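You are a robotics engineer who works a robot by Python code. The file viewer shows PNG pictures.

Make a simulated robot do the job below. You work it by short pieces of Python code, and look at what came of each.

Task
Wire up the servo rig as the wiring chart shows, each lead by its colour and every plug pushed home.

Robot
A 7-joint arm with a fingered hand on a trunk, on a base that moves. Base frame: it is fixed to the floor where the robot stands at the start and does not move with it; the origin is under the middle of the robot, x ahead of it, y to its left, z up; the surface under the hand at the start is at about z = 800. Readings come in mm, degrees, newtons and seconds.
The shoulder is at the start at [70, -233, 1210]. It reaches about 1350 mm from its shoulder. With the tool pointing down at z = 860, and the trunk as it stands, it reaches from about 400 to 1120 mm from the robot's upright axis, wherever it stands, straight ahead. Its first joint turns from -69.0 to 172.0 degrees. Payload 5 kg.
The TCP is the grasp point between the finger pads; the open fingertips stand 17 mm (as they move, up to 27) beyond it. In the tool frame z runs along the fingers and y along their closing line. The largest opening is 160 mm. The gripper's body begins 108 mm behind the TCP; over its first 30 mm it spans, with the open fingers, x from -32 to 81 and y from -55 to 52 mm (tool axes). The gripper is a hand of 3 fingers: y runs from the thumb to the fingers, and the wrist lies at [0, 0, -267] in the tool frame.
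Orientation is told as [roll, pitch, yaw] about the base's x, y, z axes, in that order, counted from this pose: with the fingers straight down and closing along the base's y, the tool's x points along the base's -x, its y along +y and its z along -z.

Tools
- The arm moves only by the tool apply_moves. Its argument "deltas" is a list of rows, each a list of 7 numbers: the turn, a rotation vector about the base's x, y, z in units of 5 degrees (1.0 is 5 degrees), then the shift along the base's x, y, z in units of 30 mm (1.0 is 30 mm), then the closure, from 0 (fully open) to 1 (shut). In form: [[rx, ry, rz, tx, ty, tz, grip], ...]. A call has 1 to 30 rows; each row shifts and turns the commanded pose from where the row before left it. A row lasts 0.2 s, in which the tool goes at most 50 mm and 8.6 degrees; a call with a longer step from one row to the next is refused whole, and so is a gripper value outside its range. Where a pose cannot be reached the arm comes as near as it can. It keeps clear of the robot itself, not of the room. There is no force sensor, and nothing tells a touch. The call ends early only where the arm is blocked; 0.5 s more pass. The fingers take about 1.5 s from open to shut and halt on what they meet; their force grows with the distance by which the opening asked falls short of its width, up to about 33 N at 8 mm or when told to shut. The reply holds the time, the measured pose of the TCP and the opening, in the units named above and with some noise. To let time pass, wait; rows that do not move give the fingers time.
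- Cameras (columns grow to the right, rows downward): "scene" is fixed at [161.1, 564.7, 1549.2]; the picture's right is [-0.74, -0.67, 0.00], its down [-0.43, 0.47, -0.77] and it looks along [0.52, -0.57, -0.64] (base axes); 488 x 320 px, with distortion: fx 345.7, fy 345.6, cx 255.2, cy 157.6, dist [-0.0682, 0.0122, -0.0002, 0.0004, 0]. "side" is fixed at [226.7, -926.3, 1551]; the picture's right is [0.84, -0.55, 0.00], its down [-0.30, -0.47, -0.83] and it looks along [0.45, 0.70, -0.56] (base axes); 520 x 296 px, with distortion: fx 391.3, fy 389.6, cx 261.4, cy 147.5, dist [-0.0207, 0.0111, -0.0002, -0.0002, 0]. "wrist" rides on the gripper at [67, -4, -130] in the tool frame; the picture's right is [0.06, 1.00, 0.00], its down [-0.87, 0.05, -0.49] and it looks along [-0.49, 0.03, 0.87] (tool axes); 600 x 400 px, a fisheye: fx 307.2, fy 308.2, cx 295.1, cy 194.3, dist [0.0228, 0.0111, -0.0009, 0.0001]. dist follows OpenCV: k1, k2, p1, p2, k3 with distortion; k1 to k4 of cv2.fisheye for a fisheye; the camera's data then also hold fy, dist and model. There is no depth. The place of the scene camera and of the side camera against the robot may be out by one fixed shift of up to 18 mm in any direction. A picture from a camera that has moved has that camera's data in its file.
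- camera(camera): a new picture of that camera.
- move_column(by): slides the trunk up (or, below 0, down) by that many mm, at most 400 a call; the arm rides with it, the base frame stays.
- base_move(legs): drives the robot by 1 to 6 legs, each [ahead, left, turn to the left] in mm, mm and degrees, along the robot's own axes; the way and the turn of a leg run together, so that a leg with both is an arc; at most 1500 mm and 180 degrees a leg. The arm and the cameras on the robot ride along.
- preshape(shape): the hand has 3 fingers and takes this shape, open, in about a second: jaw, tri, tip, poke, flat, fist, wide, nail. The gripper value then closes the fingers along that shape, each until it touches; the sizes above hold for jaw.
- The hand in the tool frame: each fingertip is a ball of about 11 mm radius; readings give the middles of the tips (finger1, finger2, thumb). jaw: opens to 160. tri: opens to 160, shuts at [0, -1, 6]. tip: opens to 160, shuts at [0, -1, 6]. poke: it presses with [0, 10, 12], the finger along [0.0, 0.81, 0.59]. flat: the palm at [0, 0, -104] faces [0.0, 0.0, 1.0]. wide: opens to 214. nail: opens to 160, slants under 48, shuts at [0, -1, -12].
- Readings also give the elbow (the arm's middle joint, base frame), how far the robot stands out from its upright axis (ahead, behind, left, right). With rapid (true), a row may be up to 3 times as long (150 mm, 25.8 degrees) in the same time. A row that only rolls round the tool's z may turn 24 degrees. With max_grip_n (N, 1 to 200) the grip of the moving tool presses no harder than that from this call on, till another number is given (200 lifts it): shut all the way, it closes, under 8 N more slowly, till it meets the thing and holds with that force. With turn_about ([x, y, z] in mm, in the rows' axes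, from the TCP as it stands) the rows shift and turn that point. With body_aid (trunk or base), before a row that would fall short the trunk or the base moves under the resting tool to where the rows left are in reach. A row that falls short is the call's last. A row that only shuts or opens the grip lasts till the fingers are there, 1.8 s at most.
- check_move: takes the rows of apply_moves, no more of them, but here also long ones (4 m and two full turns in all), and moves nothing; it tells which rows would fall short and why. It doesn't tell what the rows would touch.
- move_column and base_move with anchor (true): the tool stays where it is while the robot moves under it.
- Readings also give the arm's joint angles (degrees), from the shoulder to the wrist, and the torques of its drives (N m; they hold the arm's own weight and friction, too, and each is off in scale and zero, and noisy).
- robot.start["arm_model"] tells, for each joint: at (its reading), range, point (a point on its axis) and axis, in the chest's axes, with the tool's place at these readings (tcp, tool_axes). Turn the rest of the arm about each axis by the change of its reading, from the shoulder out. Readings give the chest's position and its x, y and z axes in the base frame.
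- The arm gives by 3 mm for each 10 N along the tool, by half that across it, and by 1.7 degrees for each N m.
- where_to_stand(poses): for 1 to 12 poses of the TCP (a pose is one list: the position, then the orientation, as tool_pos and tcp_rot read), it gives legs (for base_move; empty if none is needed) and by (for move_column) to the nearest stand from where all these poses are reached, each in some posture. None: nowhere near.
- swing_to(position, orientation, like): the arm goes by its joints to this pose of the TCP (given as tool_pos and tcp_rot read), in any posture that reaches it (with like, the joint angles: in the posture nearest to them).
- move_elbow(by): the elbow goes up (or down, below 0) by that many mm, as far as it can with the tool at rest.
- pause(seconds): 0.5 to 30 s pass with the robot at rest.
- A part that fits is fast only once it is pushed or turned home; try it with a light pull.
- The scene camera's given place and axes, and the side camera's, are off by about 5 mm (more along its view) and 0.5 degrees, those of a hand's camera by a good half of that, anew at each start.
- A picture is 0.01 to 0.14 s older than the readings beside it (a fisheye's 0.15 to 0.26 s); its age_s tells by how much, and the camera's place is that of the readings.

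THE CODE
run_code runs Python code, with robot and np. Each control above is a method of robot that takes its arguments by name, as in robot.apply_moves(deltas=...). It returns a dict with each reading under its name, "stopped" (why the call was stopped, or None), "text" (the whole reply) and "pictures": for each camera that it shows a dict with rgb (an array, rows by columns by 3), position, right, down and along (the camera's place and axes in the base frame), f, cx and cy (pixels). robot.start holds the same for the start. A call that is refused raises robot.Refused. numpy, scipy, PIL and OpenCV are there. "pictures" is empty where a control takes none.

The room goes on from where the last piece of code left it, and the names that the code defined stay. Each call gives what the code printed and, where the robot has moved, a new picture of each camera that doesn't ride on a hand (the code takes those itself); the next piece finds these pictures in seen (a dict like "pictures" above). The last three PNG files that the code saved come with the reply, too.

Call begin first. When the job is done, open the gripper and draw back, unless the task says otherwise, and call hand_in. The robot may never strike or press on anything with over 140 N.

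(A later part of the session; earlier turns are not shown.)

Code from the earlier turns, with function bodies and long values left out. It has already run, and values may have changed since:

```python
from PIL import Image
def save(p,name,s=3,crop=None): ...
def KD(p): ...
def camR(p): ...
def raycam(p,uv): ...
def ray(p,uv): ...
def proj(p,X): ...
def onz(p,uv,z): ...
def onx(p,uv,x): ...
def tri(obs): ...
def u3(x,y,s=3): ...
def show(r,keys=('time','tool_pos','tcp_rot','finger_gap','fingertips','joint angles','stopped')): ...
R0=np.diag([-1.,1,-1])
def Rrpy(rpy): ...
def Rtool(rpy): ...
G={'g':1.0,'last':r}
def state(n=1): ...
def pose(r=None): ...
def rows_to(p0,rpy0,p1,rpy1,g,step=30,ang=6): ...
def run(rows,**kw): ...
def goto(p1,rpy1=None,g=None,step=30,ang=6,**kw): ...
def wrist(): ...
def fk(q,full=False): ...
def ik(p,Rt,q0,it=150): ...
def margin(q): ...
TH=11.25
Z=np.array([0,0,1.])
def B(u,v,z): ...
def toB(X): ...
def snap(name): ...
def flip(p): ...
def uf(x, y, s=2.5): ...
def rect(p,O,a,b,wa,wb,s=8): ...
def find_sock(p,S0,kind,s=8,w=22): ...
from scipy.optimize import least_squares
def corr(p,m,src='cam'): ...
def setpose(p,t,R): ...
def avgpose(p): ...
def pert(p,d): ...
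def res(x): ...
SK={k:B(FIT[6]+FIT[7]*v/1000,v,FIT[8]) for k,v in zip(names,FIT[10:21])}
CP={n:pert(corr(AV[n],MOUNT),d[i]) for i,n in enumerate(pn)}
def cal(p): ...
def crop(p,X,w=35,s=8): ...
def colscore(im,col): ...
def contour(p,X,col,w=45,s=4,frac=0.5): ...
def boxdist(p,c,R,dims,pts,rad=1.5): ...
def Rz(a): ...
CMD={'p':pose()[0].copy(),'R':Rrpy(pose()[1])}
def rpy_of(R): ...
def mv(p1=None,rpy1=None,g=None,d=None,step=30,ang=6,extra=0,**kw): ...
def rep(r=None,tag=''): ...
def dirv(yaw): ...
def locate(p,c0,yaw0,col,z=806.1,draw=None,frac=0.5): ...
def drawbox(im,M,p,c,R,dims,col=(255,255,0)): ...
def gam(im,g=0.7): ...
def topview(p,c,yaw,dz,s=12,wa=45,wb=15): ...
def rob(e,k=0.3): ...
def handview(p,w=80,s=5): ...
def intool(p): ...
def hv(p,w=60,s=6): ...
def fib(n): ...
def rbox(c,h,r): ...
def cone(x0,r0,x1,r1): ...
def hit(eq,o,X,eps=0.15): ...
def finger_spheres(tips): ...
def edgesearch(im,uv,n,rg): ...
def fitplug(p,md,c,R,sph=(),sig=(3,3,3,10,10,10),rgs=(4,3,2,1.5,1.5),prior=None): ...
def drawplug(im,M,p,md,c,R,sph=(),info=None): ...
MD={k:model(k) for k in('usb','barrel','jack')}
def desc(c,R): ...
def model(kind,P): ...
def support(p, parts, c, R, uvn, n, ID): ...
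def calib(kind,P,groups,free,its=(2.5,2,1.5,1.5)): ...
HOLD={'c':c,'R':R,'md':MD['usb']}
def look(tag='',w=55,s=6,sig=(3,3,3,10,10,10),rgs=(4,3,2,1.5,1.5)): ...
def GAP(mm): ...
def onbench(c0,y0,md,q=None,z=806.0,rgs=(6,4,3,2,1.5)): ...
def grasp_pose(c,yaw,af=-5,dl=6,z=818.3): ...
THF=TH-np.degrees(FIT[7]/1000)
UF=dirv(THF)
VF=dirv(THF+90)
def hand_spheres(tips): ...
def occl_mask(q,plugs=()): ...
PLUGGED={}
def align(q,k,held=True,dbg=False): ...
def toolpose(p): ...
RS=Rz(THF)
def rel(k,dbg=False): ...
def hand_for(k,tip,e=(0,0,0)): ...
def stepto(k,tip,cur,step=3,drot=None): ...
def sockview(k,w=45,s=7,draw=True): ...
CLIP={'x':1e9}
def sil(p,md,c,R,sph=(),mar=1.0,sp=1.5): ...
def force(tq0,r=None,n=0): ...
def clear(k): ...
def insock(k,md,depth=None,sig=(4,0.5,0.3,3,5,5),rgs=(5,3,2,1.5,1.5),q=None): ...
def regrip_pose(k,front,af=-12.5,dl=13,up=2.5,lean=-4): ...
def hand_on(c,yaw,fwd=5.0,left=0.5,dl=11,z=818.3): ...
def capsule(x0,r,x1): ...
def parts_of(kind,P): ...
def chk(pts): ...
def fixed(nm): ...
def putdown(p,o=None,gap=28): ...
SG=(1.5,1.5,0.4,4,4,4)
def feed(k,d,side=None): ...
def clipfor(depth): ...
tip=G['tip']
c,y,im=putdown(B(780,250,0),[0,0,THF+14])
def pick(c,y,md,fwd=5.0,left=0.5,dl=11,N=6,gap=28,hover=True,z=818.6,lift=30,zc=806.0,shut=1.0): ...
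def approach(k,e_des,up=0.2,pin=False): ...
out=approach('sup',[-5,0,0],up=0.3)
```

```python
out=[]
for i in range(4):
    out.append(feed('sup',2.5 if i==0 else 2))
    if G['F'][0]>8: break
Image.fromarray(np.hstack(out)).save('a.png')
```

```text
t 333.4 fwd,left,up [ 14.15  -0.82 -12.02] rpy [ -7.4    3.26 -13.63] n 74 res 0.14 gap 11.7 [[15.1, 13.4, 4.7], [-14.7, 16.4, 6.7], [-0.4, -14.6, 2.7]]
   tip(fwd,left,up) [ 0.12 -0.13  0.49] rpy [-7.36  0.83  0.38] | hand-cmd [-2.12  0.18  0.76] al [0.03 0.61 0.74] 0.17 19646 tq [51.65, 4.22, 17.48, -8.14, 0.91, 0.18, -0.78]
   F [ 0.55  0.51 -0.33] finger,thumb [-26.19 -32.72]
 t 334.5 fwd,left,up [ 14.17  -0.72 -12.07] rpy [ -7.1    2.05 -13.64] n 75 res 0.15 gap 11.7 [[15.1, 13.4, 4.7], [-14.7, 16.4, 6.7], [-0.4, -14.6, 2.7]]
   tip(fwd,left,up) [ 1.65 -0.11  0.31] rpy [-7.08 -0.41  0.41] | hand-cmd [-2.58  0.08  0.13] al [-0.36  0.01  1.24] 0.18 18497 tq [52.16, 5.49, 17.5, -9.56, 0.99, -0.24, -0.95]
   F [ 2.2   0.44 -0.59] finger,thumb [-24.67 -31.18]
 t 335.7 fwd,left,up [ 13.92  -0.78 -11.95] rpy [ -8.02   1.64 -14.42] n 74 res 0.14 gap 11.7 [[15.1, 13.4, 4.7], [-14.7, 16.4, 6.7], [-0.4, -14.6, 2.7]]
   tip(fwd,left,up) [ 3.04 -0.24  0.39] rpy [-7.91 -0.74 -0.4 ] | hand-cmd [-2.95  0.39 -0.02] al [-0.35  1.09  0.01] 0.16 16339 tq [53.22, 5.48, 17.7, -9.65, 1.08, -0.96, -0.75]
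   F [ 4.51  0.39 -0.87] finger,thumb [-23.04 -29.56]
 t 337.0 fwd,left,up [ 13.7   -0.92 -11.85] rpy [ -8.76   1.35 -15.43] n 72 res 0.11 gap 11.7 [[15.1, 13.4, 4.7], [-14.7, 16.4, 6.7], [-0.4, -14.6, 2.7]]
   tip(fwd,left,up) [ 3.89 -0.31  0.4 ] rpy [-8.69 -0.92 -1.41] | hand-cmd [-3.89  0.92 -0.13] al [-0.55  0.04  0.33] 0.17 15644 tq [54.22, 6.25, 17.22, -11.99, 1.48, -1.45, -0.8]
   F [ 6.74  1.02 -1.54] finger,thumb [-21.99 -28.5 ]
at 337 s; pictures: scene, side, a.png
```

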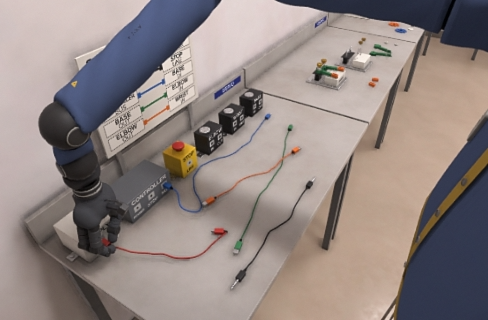

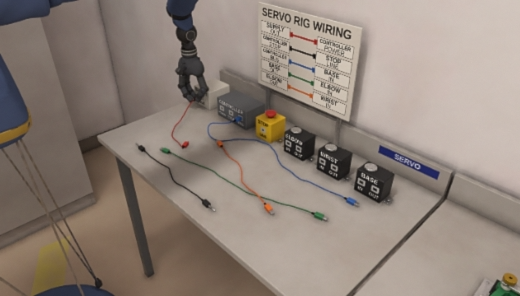

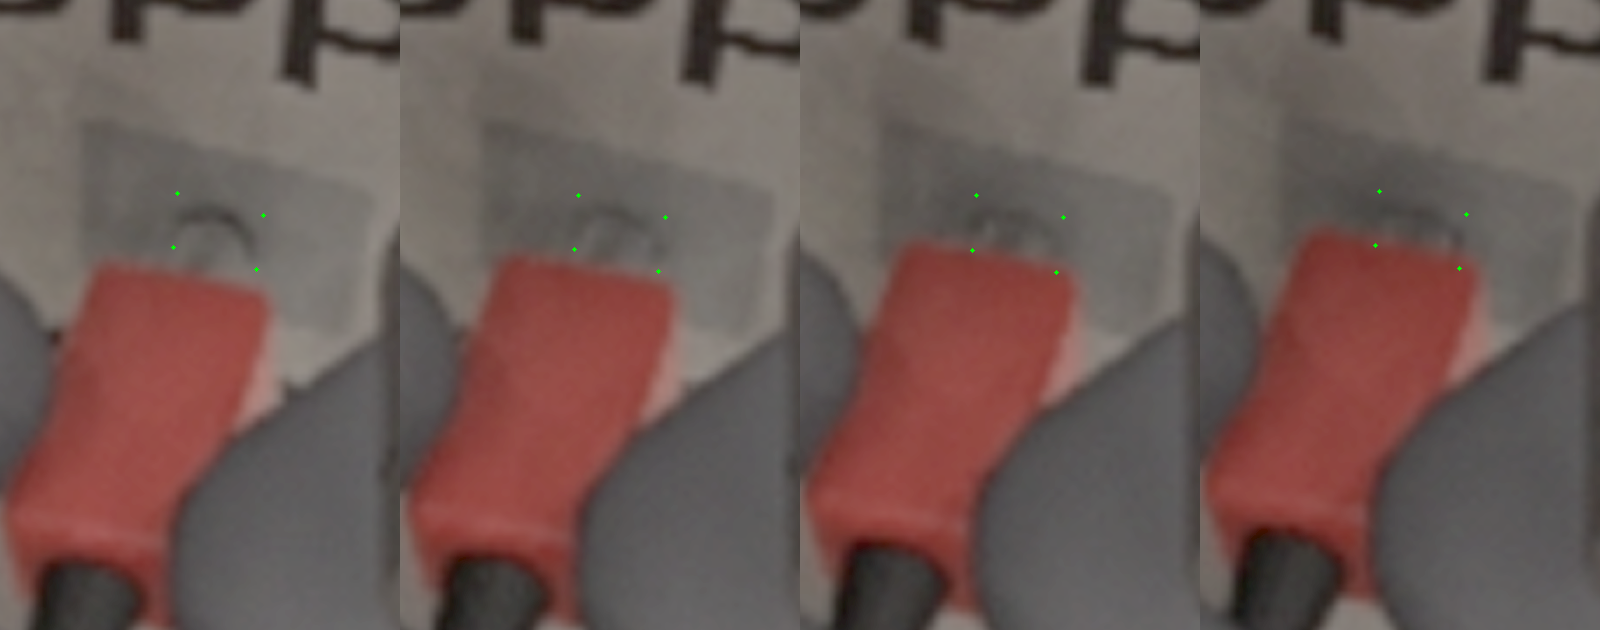

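```python
def feed(k,d,side=None,steer=False):
    tip=G['tip'];side=np.zeros(2) if side is None else np.array(side,float)
    if steer: e=G['e'];side=side+np.clip([e[2]*0.4,-e[1]*0.25],-1,1)
    mv(d=UF*d+VF*side[0]+Z*side[1],step=2);CLIP['x']=13.2;look(sig=(1.5,1.5,0.3,3,3,3),rgs=(3,2,1.5,1.5));tip,e=rel(k);G['tip']=tip;G['e']=e;F=force(G['tq0']);G['F']=F
    print('   F',F,'finger,thumb',clear(k)[1:,0]);return sockview(k)
G['e']=np.array([-8.7,-0.9,-1.4]);out=[]
for i in range(4):
    out.append(feed('sup',2,steer=True))
    if G['F'][0]>14: break
Image.fromarray(np.hstack(out)).save('a.png')
```

```text
t 338.3 fwd,left,up [ 12.91  -0.45 -11.8 ] rpy [-10.46   2.12 -14.75] n 78 res 0.15 gap 11.6 [[15.1, 13.4, 4.7], [-14.7, 17.8, 5.5], [-0.4, -14.6, 2.7]]
   tip(fwd,left,up) [ 4.45 -0.55  0.58] rpy [-10.45  -0.08  -0.52] | hand-cmd [-4.43  0.59  0.15] al [0.03 0.49 0.67] 0.17 15485 tq [55.74, 8.59, 16.7, -14.27, 1.27, -1.97, -0.67]
   F [ 8.7  -0.   -0.81] finger,thumb [-21. -27.]
 t 339.4 fwd,left,up [ 11.65  -0.41 -11.61] rpy [-10.85   0.89 -15.05] n 72 res 0.14 gap 11.8 [[15.1, 13.4, 4.7], [-14.7, 17.8, 5.5], [-0.4, -14.6, 2.7]]
   tip(fwd,left,up) [ 4.74 -0.63  0.94] rpy [-10.85  -1.32  -0.84] | hand-cmd [-4.89  1.12 -0.14] al [ 0.17 -0.03  0.5 ] 0.18 14400 tq [55.77, 7.56, 17.22, -14.27, 1.4, -2.15, -0.87]
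   F [ 9.25  0.34 -0.93] finger,thumb [-19.45 -25.46]
 t 340.8 fwd,left,up [ 10.56  -0.6  -11.58] rpy [-15.8    7.02 -11.12] n 55 res 0.19 gap 11.8 [[15.1, 13.4, 4.7], [-14.7, 17.8, 5.5], [-0.4, -14.6, 2.7]]
   tip(fwd,left,up) [ 6.07 -0.15 -0.98] rpy [-15.87   4.84   3.01] | hand-cmd [-4.45  0.88  0.04] al [-0.17  0.94  0.36] 0.17 12088 tq [55.77, 7.31, 17.87, -11.72, 1.34, -1.72, -0.78]
   F [7.42 0.45 0.23] finger,thumb [-16.99 -23.05]
 t 342.2 fwd,left,up [ 10.64   0.03 -11.83] rpy [-14.52  12.27  -6.23] n 42 res 0.22 gap 11.8 [[15.1, 13.4, 4.7], [-14.4, 15.9, 5.7], [-0.4, -14.6, 2.7]]
   tip(fwd,left,up) [ 7.94  2.87 -3.72] rpy [-14.79  10.02   7.8 ] | hand-cmd [-4.1   0.45  0.54] al [-0.43  0.81  0.37] 0.18 9819 tq [53.6, 6.69, 17.12, -11.34, 1.25, -1.2, -0.76]
   F [ 5.75  0.46 -1.41] finger,thumb [-14.44 -20.7 ]
at 342 s; pictures: scene, side, a.png
```

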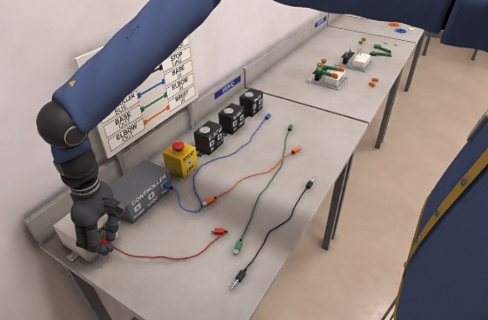

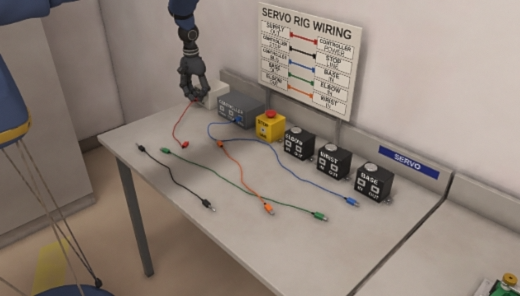

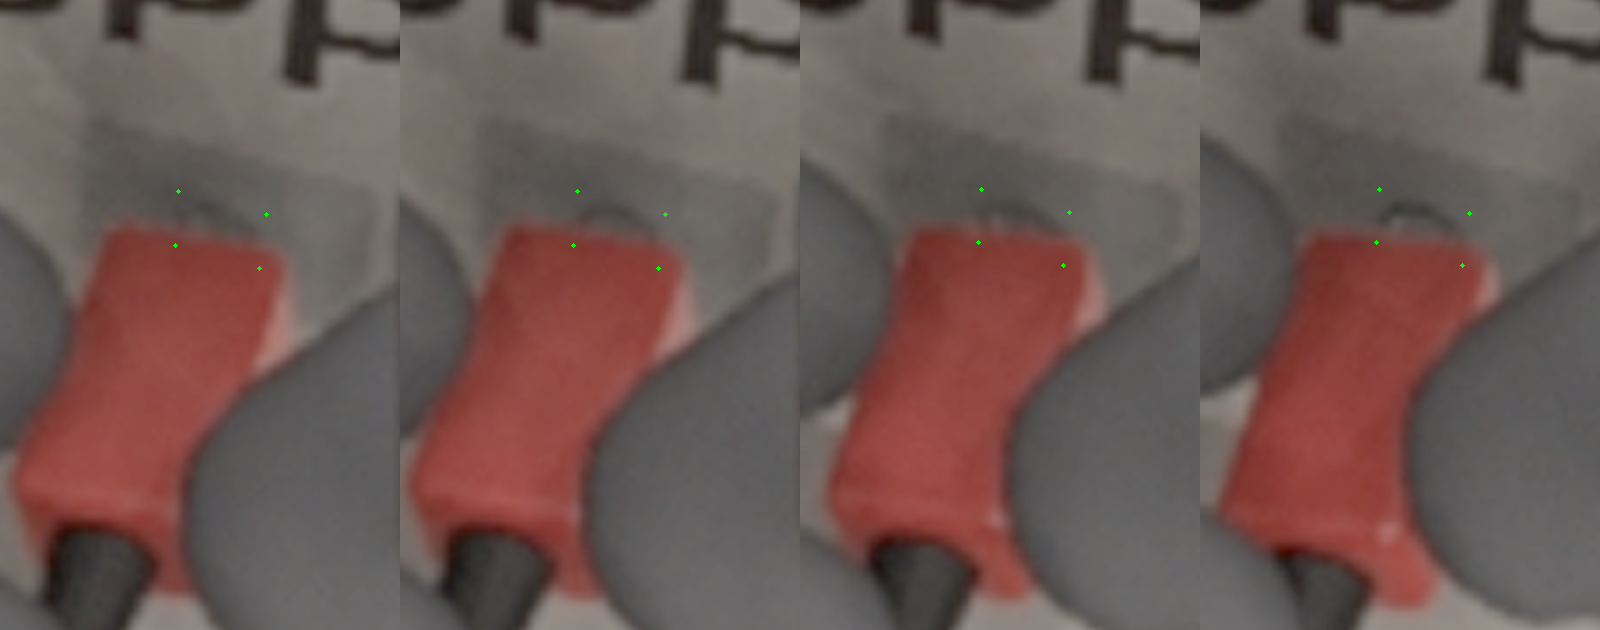

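```python
def insock(k,md,depth=None,e0=(0,0,0),sig=(3,0.7,1.0,8,6,5),rgs=(5,3,2,1.5,1.5),q=None):
    q=q or snap('t');G['q']=q
    depth=G.get('depth',5) if depth is None else depth
    R=RS@Rrpy(e0);c=SK[k]-R[:,0]*(md['tip']-depth);t,Rt=toolpose(cal(q));HOLD.update(c=Rt.T@(c-t),R=Rt.T@R,md=md)
    p=align(q,k,True);t,Rt=toolpose(p);G['t'],G['Rt'],G['p']=t,Rt,p
    sph=[(t+Rt@a,b) for a,b in finger_spheres(q['tips'])];CLIP['x']=13.2
    im_=p['rgb'].astype(np.float32);x=np.r_[depth,0,0,e0];x0=x.copy()
    def pose_(x):
        R=RS@Rrpy(x[3:]);return SK[k]+VF*x[1]+Z*x[2]-R[:,0]*(md['tip']-x[0]),R
    for rg in rgs:
        c,R=pose_(x);X,n,ID=sil(p,md,c,R,sph);uv=proj(p,c+X@R.T);d,w=edgesearch(im_,uv,n,rg);tg=uv+n*d[:,None]
        def f(x):
            c,R=pose_(x);e=((proj(p,c+X@R.T)-tg)*n).sum(1)
            return np.r_[rob(e,0.2*rg+0.1)*w/0.5,(x-x0)/[4,0.25,0.2,sig[3],sig[4],sig[5]]]
        s=least_squares(f,x);x=s.x
    c,R=pose_(x);HOLD.update(c=Rt.T@(c-t),R=Rt.T@R);G['depth']=x[0];G['e']=x[3:];G['front']=x[0]-md['P']['tl'];info={'tg':tg[w>0.3]}
    F=force(G['tq0']);G['F']=F
    print('in',k,'depth %.2f front %.2f'%(x[0],G['front']),x[1:3],'rpy',x[3:],'n',int((w>.3).sum()),'res %.2f'%(np.median(abs(s.fun[:-6][w>.3]))*.5),'h-c',toB(t-CMD['p']),'gap',G['last']['finger_gap'],'F',F.round(1),'tips',clear(k)[1:].round(1).tolist())
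    im,M=crop(p,c,55,6);im=gam(im,0.6);drawplug(im,M,p,md,c,R,sph,info);CLIP['x']=1e9
    return np.ascontiguousarray(im[::-1,::-1][:,130:-130])
out=[insock('sup',MD['barrel'],4.5,(-15,-5,-1))]
mv(d=-UF*2.5+Z*1.0,step=2);out.append(insock('sup',MD['barrel'],None,G['e']))
mv(d=-UF*1.5,step=2);out.append(insock('sup',MD['barrel'],None,G['e']))
Image.fromarray(np.hstack(out)).save('a.png')
```

```text
in sup depth 5.13 front -4.36 [-0.08  0.03] rpy [-14.04  -3.63   2.16] n 57 res 0.10 h-c [-4.12  0.45  0.56] gap 11.8 F [ 5.9  0.8 -2. ] tips [[-14.4, 16.2, 6.3], [-20.7, -16.8, 9.1]]
in sup depth 5.21 front -4.28 [-0.11  0.05] rpy [-17.84  -3.63   2.52] n 57 res 0.13 h-c [-2.38  0.25  0.38] gap 11.8 F [-0.1 -0.7  0.8] tips [[-15.2, 16.0, 7.2], [-21.5, -17.0, 9.9]]
in sup depth 4.94 front -4.55 [0.09 0.07] rpy [-15.16  -3.72   1.91] n 63 res 0.11 h-c [-1.49  0.92 -0.03] gap 11.4 F [-3.1  0.1  0.3] tips [[-15.8, 16.6, 6.8], [-22.1, -16.3, 9.5]]
at 346 s; pictures: scene, side, a.png
```

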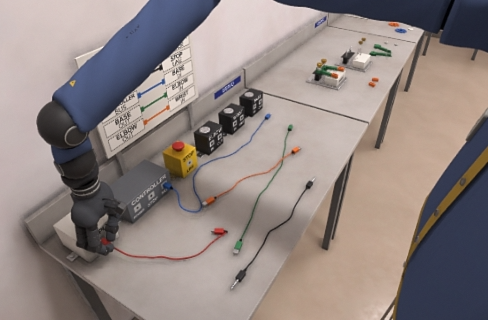

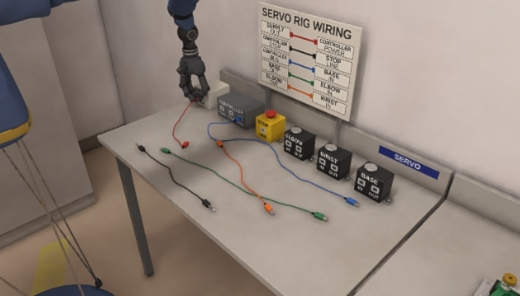

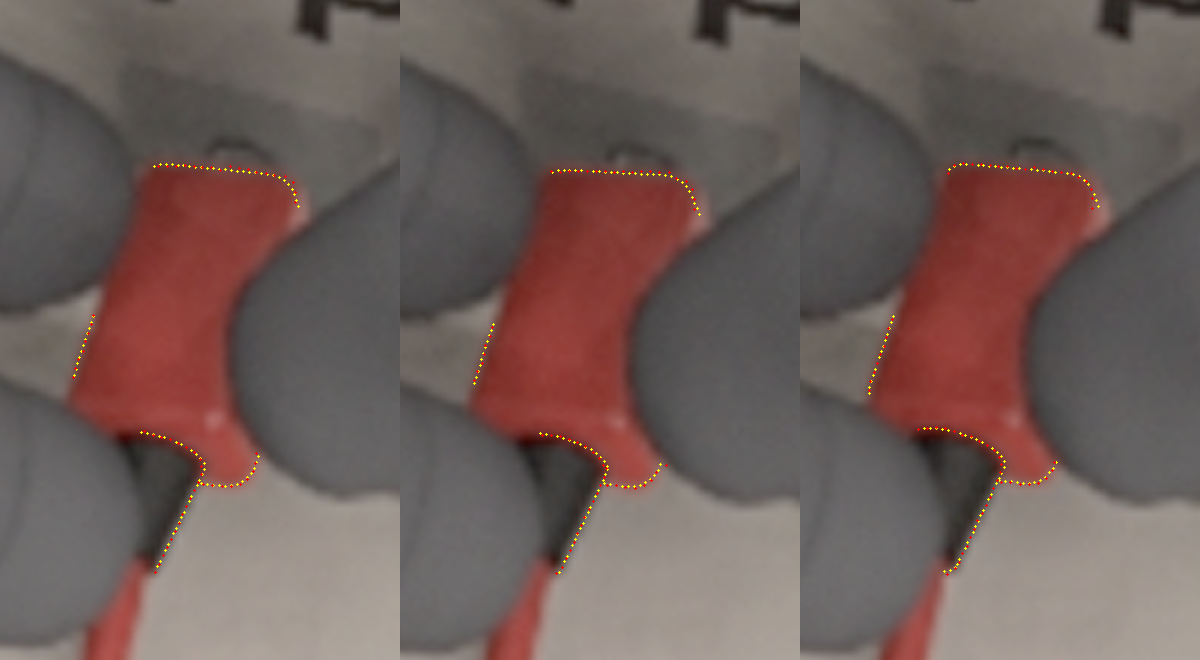

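```python
def regrip_pose(k,front,af=-15,dl=13,up=1.5,lean=-4,roll=0):
    o=rpy_of(RS@Rrpy([roll,lean,0])@Rz(dl));Rt=Rtool(o)
    f2=Rt@[-15,15.5,6.3];th=Rt@[0,-16,4.5];a=RS.T@f2;b=RS.T@th
    loc=np.array([front+af-a[0],-(a[1]+b[1])/2,up-(a[2]+b[2])/2])
    return SK[k]+RS@loc,o
def regrip(k,md,N=15,gap=23,shut=1.0,**kw):
    mv(g=GAP(gap));out=[insock(k,md,None,G['e'])]
    for i in range(2):
        t,o=regrip_pose(k,G['front'],**kw);mv(t-(G['t']-CMD['p']),o,step=3,ang=2);im=insock(k,md,None,G['e'])
    out.append(im)
    G['tq0']=np.mean([G['last']['joint torques']]+[robot.pause(seconds=0.5)['joint torques'] for i in range(2)],0)
    mv(g=shut,max_grip_n=N);robot.pause(seconds=0.5);out.append(insock(k,md,None,G['e']))
    return out
def push(k,md,d,steer=True):
    e=G['e'];side=np.clip([e[2]*0.35,-e[1]*0.25],-0.8,0.8)*steer
    mv(d=UF*d+VF*side[0]+Z*side[1],step=2);return insock(k,md,min(G['depth']+max(d,0)*0.4,md['P']['tl']),G['e'])
mv(d=UF*1.0)
out=regrip('sup',MD['barrel'])
Image.fromarray(np.hstack(out)).save('a.png')
```

```text
in sup depth 4.98 front -4.50 [-0.12  0.18] rpy [-19.3   -4.17   1.37] n 135 res 0.17 h-c [-2.32  0.87  0.32] gap 24.2 F [-0.4  0.1  0.6] tips [[-17.0, 22.2, 7.1], [-19.7, -25.1, 7.4]]
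in sup depth 5.30 front -4.19 [-0.14  0.15] rpy [-18.62  -5.26   1.31] n 136 res 0.16 h-c [-2.35  0.81  0.37] gap 24.2 F [-0.4  0.3  0. ] tips [[-21.6, 22.9, 1.4], [-25.1, -24.4, 1.7]]
in sup depth 4.97 front -4.52 [-0.19  0.16] rpy [-18.29  -3.87   1.32] n 135 res 0.16 h-c [-1.73 -0.04  0.11] gap 24.2 F [-0.4  0.2  0.6] tips [[-20.6, 22.1, 1.1], [-24.1, -25.2, 1.3]]
in sup depth 5.24 front -4.25 [-0.26  0.09] rpy [-19.03  -4.62   3.53] n 81 res 0.16 h-c [-1.97  0.1   0.33] gap 7.6 F [ 1.3 -0.3 -0.5] tips [[-18.7, 15.5, 0.8], [-25.6, -18.3, 1.5]]
at 359 s; pictures: scene, side, a.png
```

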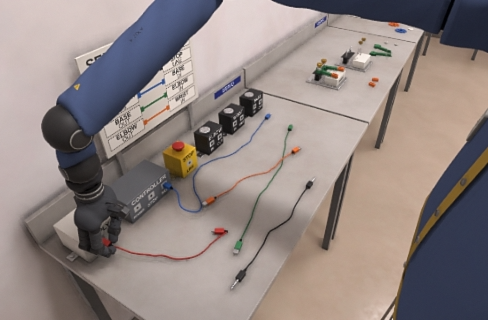

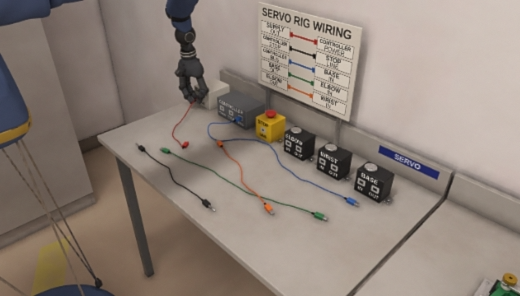

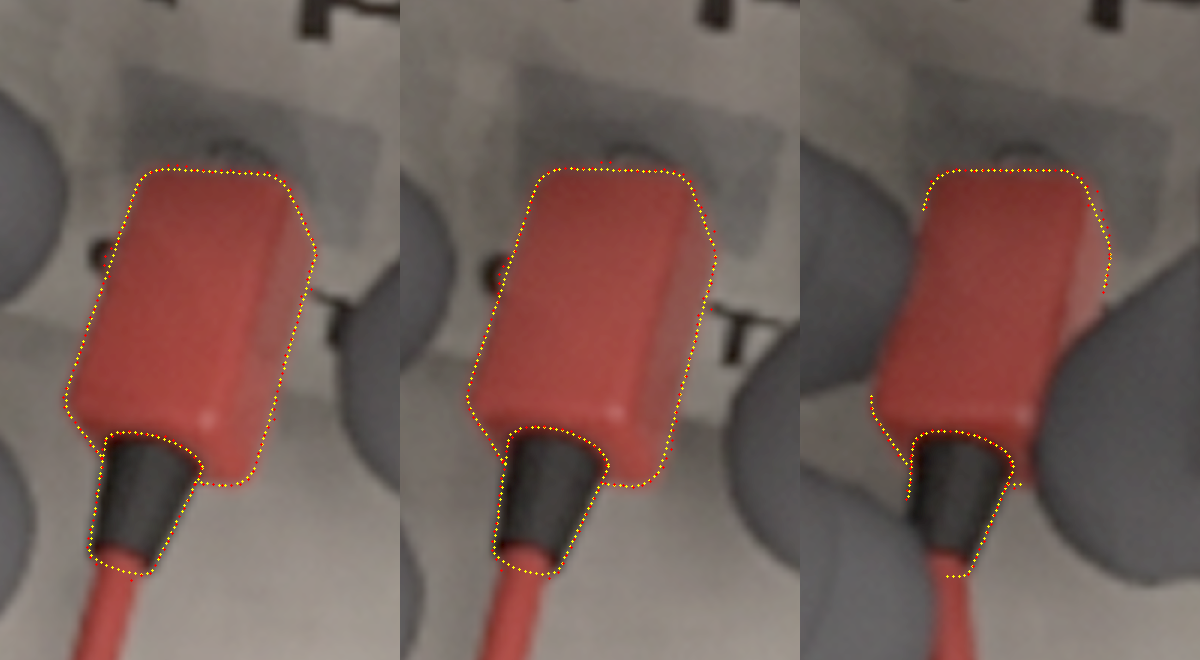

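```python
out=[]
mv(d=VF*0.7+Z*0.8)
for i in range(6):
    out.append(push('sup',MD['barrel'],2.0))
    if G['F'][0]>19: break
Image.fromarray(np.hstack(out[-4:])).save('a.png')
```

```text
in sup depth 5.33 front -4.15 [-0.25  0.06] rpy [-18.9   -3.02   1.63] n 77 res 0.17 h-c [-3.98 -0.21 -0.21] gap 6.9 F [ 4.6  1.6 -0.4] tips [[-18.9, 15.5, 2.6], [-25.7, -17.1, 2.5]]
in sup depth 5.66 front -3.83 [-0.13  0.09] rpy [-16.43  -2.63   1.02] n 74 res 0.19 h-c [-5.61 -0.31 -0.26] gap 6.9 F [10.8  2.7  0.9] tips [[-18.5, 16.0, 3.3], [-25.4, -16.7, 3.2]]
in sup depth 8.12 front -1.36 [-0.29  0.08] rpy [-14.73  -1.59   0.42] n 73 res 0.17 h-c [-4.92 -0.32 -0.83] gap 6.9 F [8.8 3.4 1.4] tips [[-15.8, 16.3, 3.4], [-22.7, -16.3, 3.3]]
in sup depth 9.57 front 0.09 [-0.23  0.08] rpy [-16.15  -1.23  -0.18] n 74 res 0.22 h-c [-5.34 -0.1  -0.99] gap 6.8 F [12.8  3.5 -0.3] tips [[-14.2, 16.7, 3.6], [-21.1, -16.0, 3.6]]
in sup depth 9.55 front 0.06 [-0.2   0.07] rpy [-15.81  -0.33  -0.1 ] n 74 res 0.21 h-c [-7.18 -0.14 -0.83] gap 6.8 F [15.4  2.8  0.7] tips [[-14.1, 16.6, 4.0], [-20.9, -16.1, 4.0]]
in sup depth 9.69 front 0.21 [-0.2   0.08] rpy [-14.96  -0.89  -0.23] n 74 res 0.17 h-c [-8.76 -0.17 -0.99] gap 6.8 F [18.4  2.9  0.4] tips [[-13.7, 16.5, 3.9], [-20.5, -16.1, 3.9]]
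at 366 s; pictures: scene, side, a.png
```

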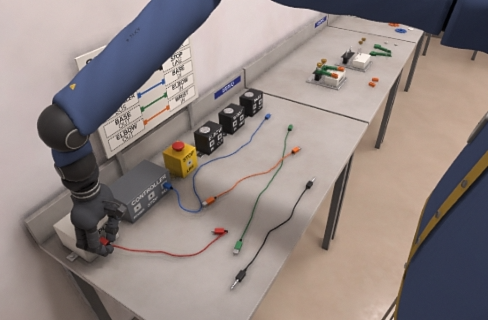

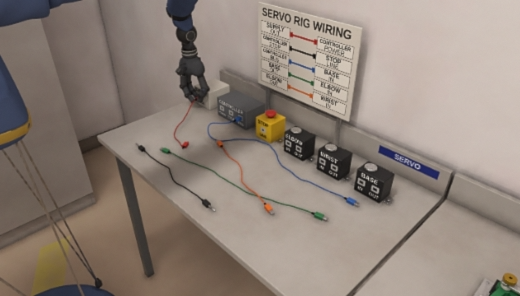

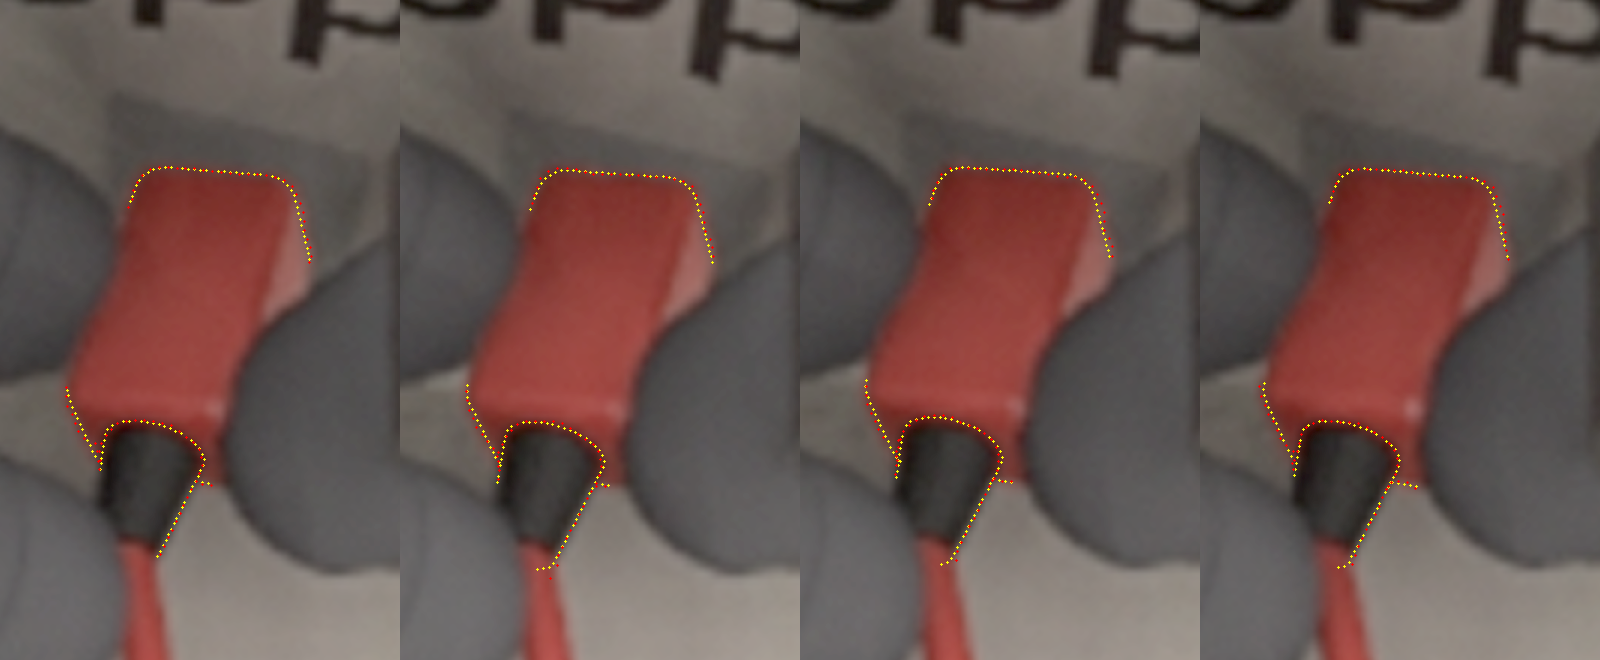

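```python
def finish(k,md,gap=24):
    out=[]
    for i in range(4):
        F=G['F'][0]
        if F<-1.0: break
        mv(d=-UF*float(np.clip((F+2)/2.8,1,5)),step=2);im=insock(k,md,None,G['e'])
    out.append(im)
    mv(g=GAP(gap));out.append(insock(k,md,None,G['e']))
    mv(d=-UF*6+Z*30,step=10);out.append(insock(k,md,None,G['e']));PLUGGED[k]=md
    mv(d=-UF*30+Z*30,step=15)
    return out
out=finish('sup',MD['barrel'])
Image.fromarray(np.hstack(out)).save('a.png')
def yaw_from(p,uv_rear,uv_front):
    a,b=onz(p,[uv_rear,uv_front],806);return np.degrees(np.arctan2(*(b-a)[1::-1]))
c0=onz(CP['v4'],[uf(263,338,1)],808)[0];y0=yaw_from(CP['v4'],uf(293,349,1),uf(233,327,1));print(toB(c0),y0)
gp,go=hand_on(c0,y0,14,-2,15)
mv(gp+[0,0,90],go,GAP(28),ang=8);mv(gp+[0,0,25],go)
c,y,im=onbench(c0,y0,MD['usb']);Image.fromarray(im).save('b.png');save(flip(G['q']),'c.png',2)
```

```text
in sup depth 9.55 front 0.06 [-0.2   0.09] rpy [-16.1   -0.23  -0.33] n 74 res 0.18 h-c [-4.24 -0.05 -1.03] gap 6.8 F [ 9.7  4.2 -0.2] tips [[-14.2, 16.6, 4.0], [-21.0, -16.0, 3.9]]
in sup depth 9.70 front 0.21 [-0.17  0.09] rpy [-15.15   0.03  -0.41] n 75 res 0.20 h-c [-0.62  0.09 -0.59] gap 6.5 F [-2.1  2.3  3.3] tips [[-14.7, 16.8, 4.5], [-21.6, -15.8, 4.4]]
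in sup depth 9.50 front 0.02 [-0.11  0.18] rpy [-14.01   0.76  -0.8 ] n 134 res 0.14 h-c [-2.27  1.03 -0.01] gap 23.0 F [-0.4  0.1  0.5] tips [[-18.0, 27.3, 4.9], [-21.9, -22.2, 5.1]]
in sup depth 9.59 front 0.11 [-0.12  0.09] rpy [-14.16   0.61  -0.83] n 108 res 0.15 h-c [-2.75  1.14  0.56] gap 23.0 F [-0.3  0.5 -0.4] tips [[-24.5, 27.4, 35.4], [-28.4, -22.1, 35.7]]
[737.46 -31.2  808.  ] 86.29440974375895
bench plug [736.6  -32.91 805.99] [ 0.06  0.21 84.25] n 148 res 0.11
at 377 s; pictures: scene, side, a.png, b.png, c.png
```

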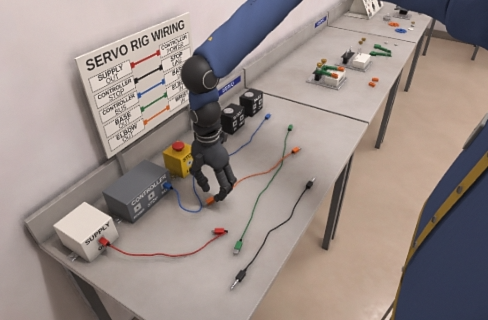

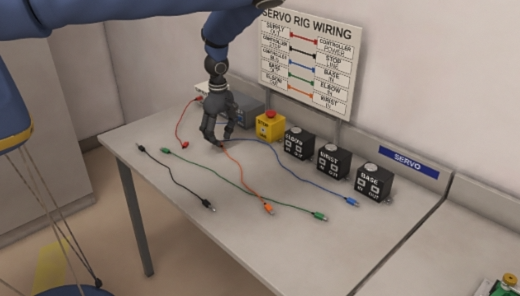

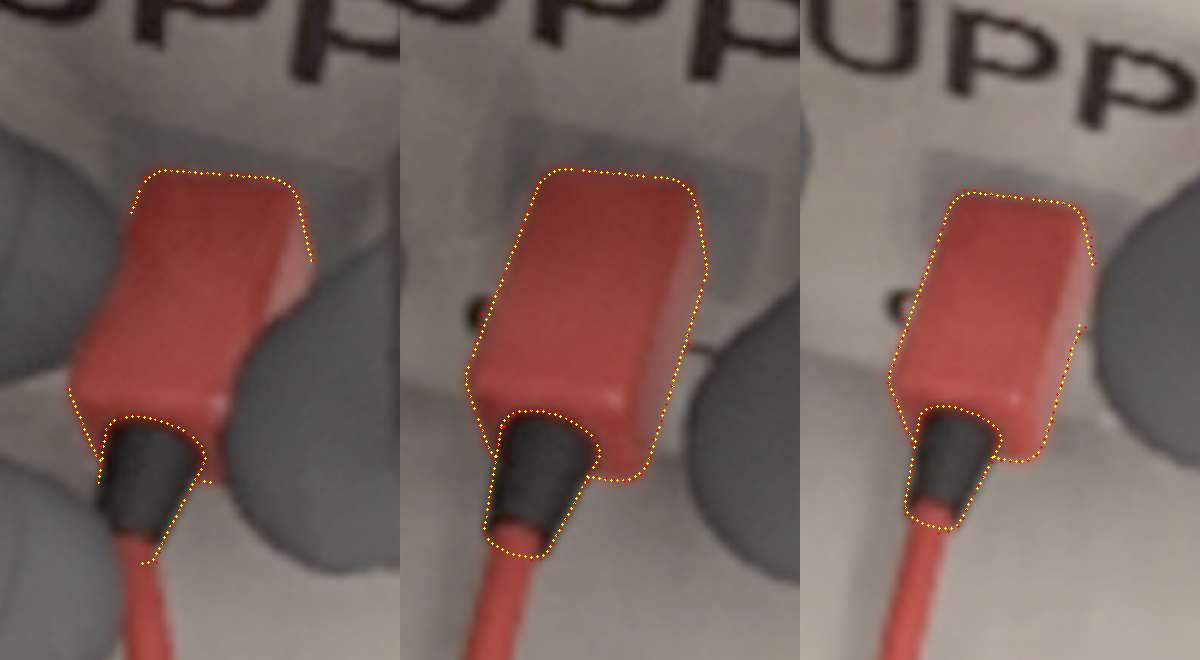

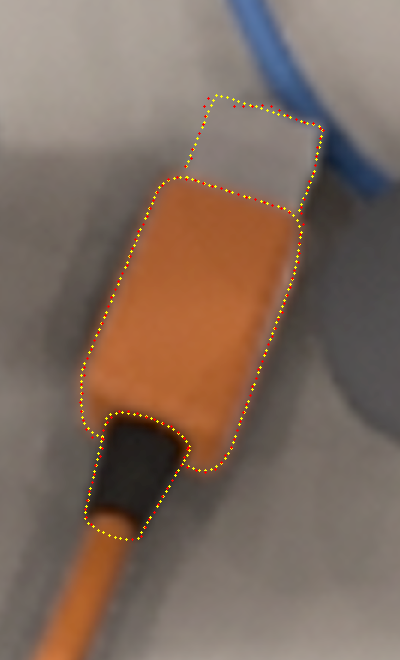

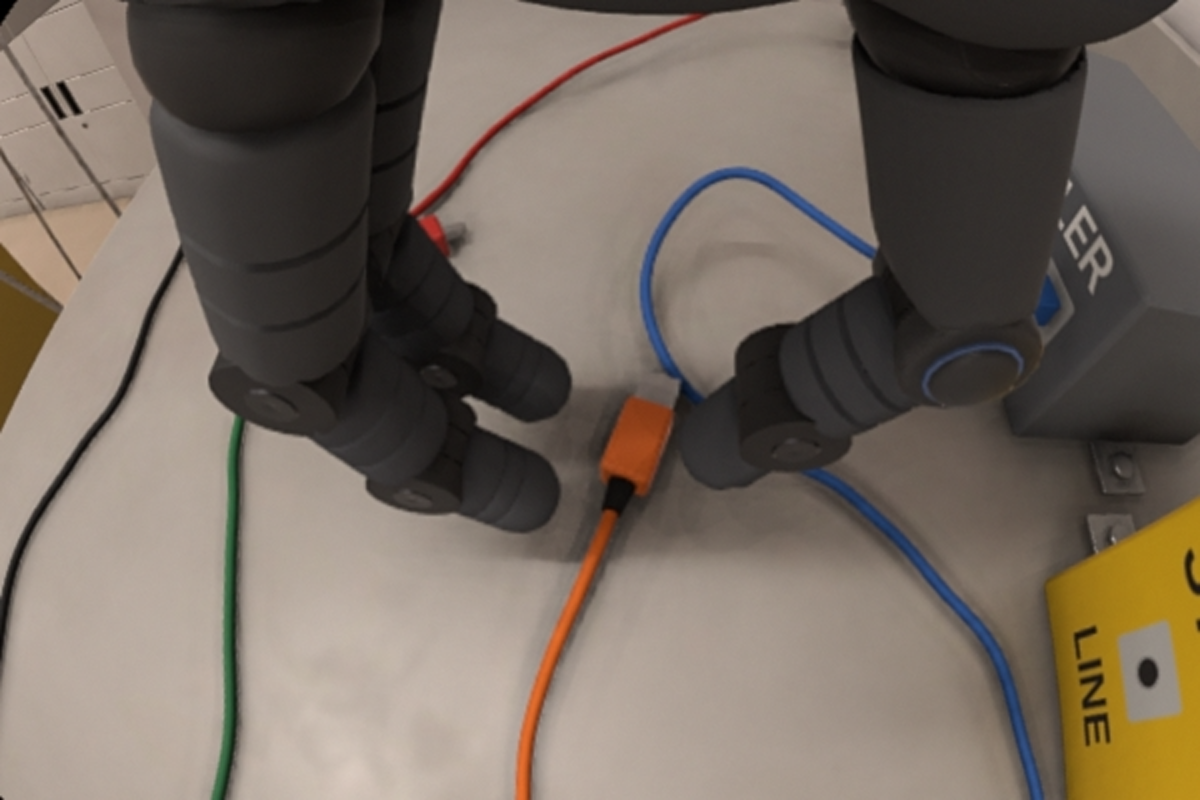

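```python
out=pick(c,y,MD['usb'],fwd=13.3,left=-1.5,dl=15,hover=False,lift=40,N=8,shut=GAP(6.5))
Image.fromarray(np.hstack(out)).save('a.png')
```

```text
bench plug [736.44 -32.92 806.02] [-0.02  0.09 84.3 ] n 148 res 0.12
bench plug [736.74 -31.75 806.01] [ 0.25  0.03 84.54] n 159 res 0.13
bench plug [737.27 -31.81 806.07] [ 0.06 -0.4  84.54] n 163 res 0.14
before closing fwd,left,up [ 13.9   -1.23 -13.93] rpy [  0.24   0.55 -14.73] z 819.9
closed t 383.4 fwd,left,up [ 14.34  -2.83 -13.74] rpy [ -0.26  -1.22 -18.58] n 96 res 0.23 gap 9.7 [[14.4, 13.5, 5.0], [-14.9, 13.6, 6.8], [-0.3, -15.6, 4.1]]
lifted t 387.6 fwd,left,up [ 13.8   -3.28 -14.2 ] rpy [-10.62   2.59 -19.44] n 100 res 0.14 gap 9.2 [[15.5, 12.7, 5.2], [-14.9, 13.6, 6.8], [-0.3, -15.6, 4.1]]
at 388 s; pictures: scene, side, a.png
```

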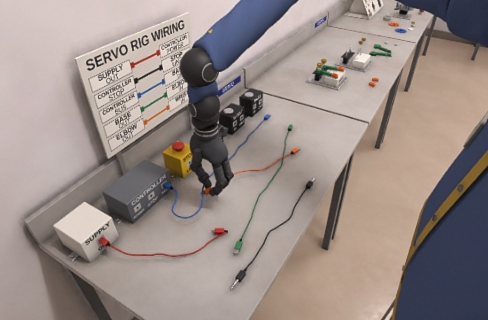

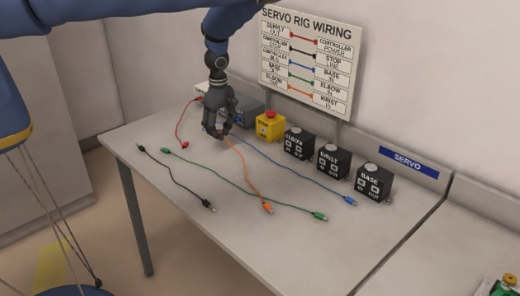

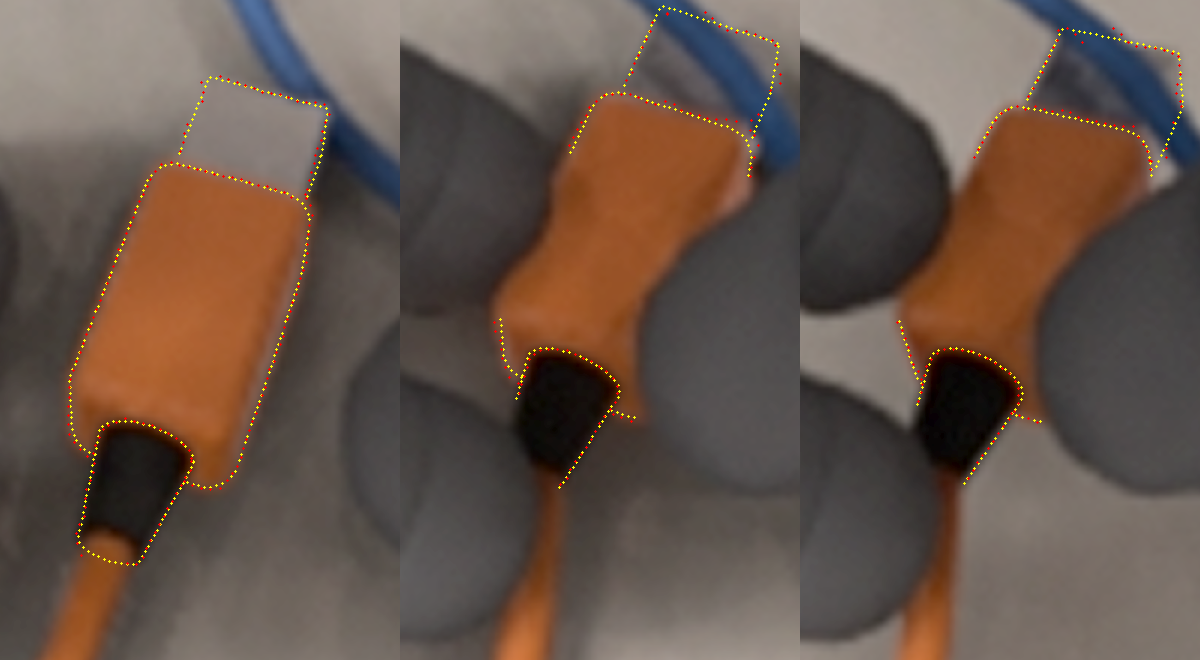

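```python
mv(d=[0,0,-25],step=6);mv(d=-dirv(84)*35,step=5);im=look(sig=(2,2,0.7,8,8,8));Image.fromarray(im).save('a.png');save(flip(G['q']),'b.png',2)
```

```text
t 392.0 fwd,left,up [ 11.79  -4.48 -14.05] rpy [-26.21   4.54 -19.69] n 58 res 0.38 gap 6.0 [[15.0, 13.5, 6.7], [-14.3, 13.9, 5.5], [0.7, -15.3, 4.4]]
at 392 s; pictures: scene, side, a.png, b.png
```

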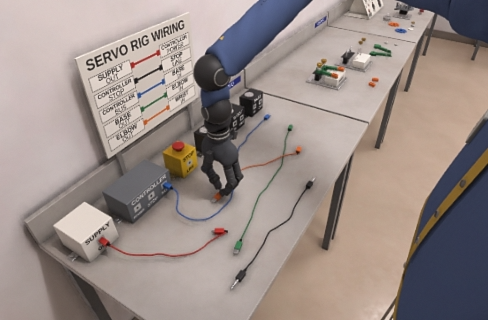

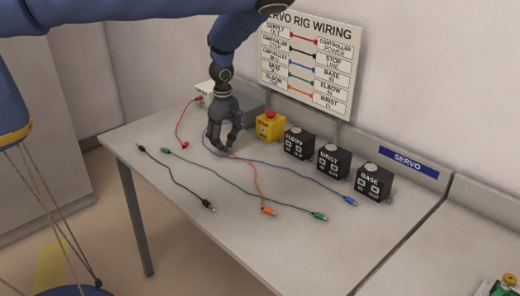

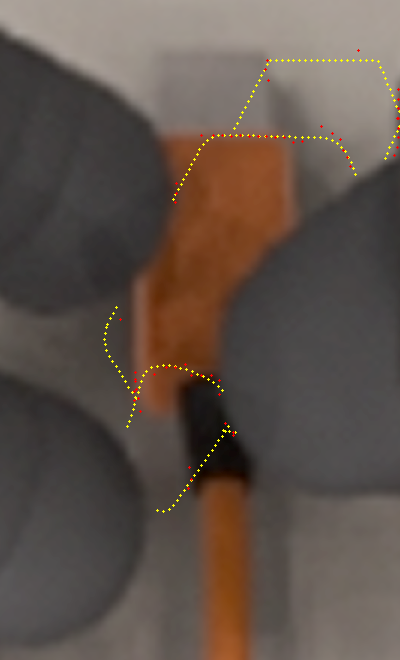

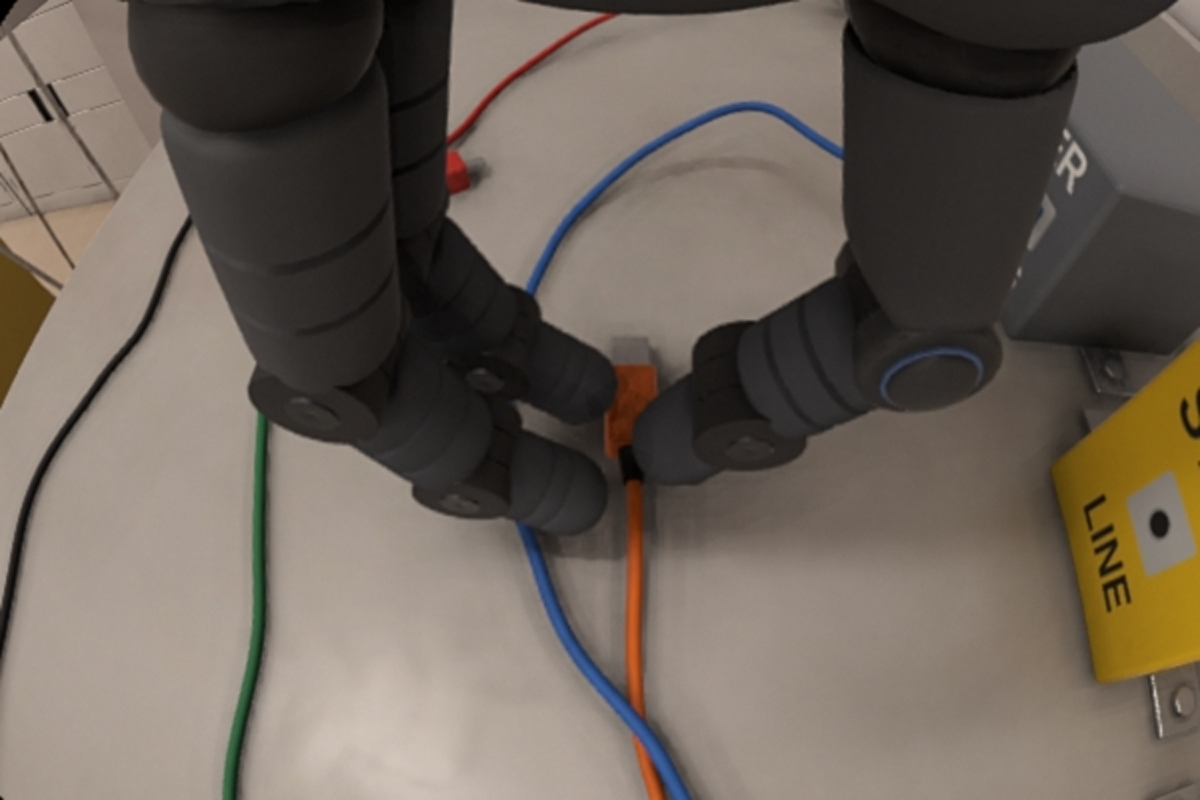

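```python
mv(d=[0,0,70],g=GAP(28));mv(B(740,-170,930),[0,0,TH],GAP(100),ang=8);save(flip(snap('o1')),'a.png',2)
mv(B(790,-520,900),[0,0,TH],GAP(70));q=snap('o2');save(flip(q),'b.png',2)
```

```text
at 400 s; pictures: scene, side, a.png, b.png
```

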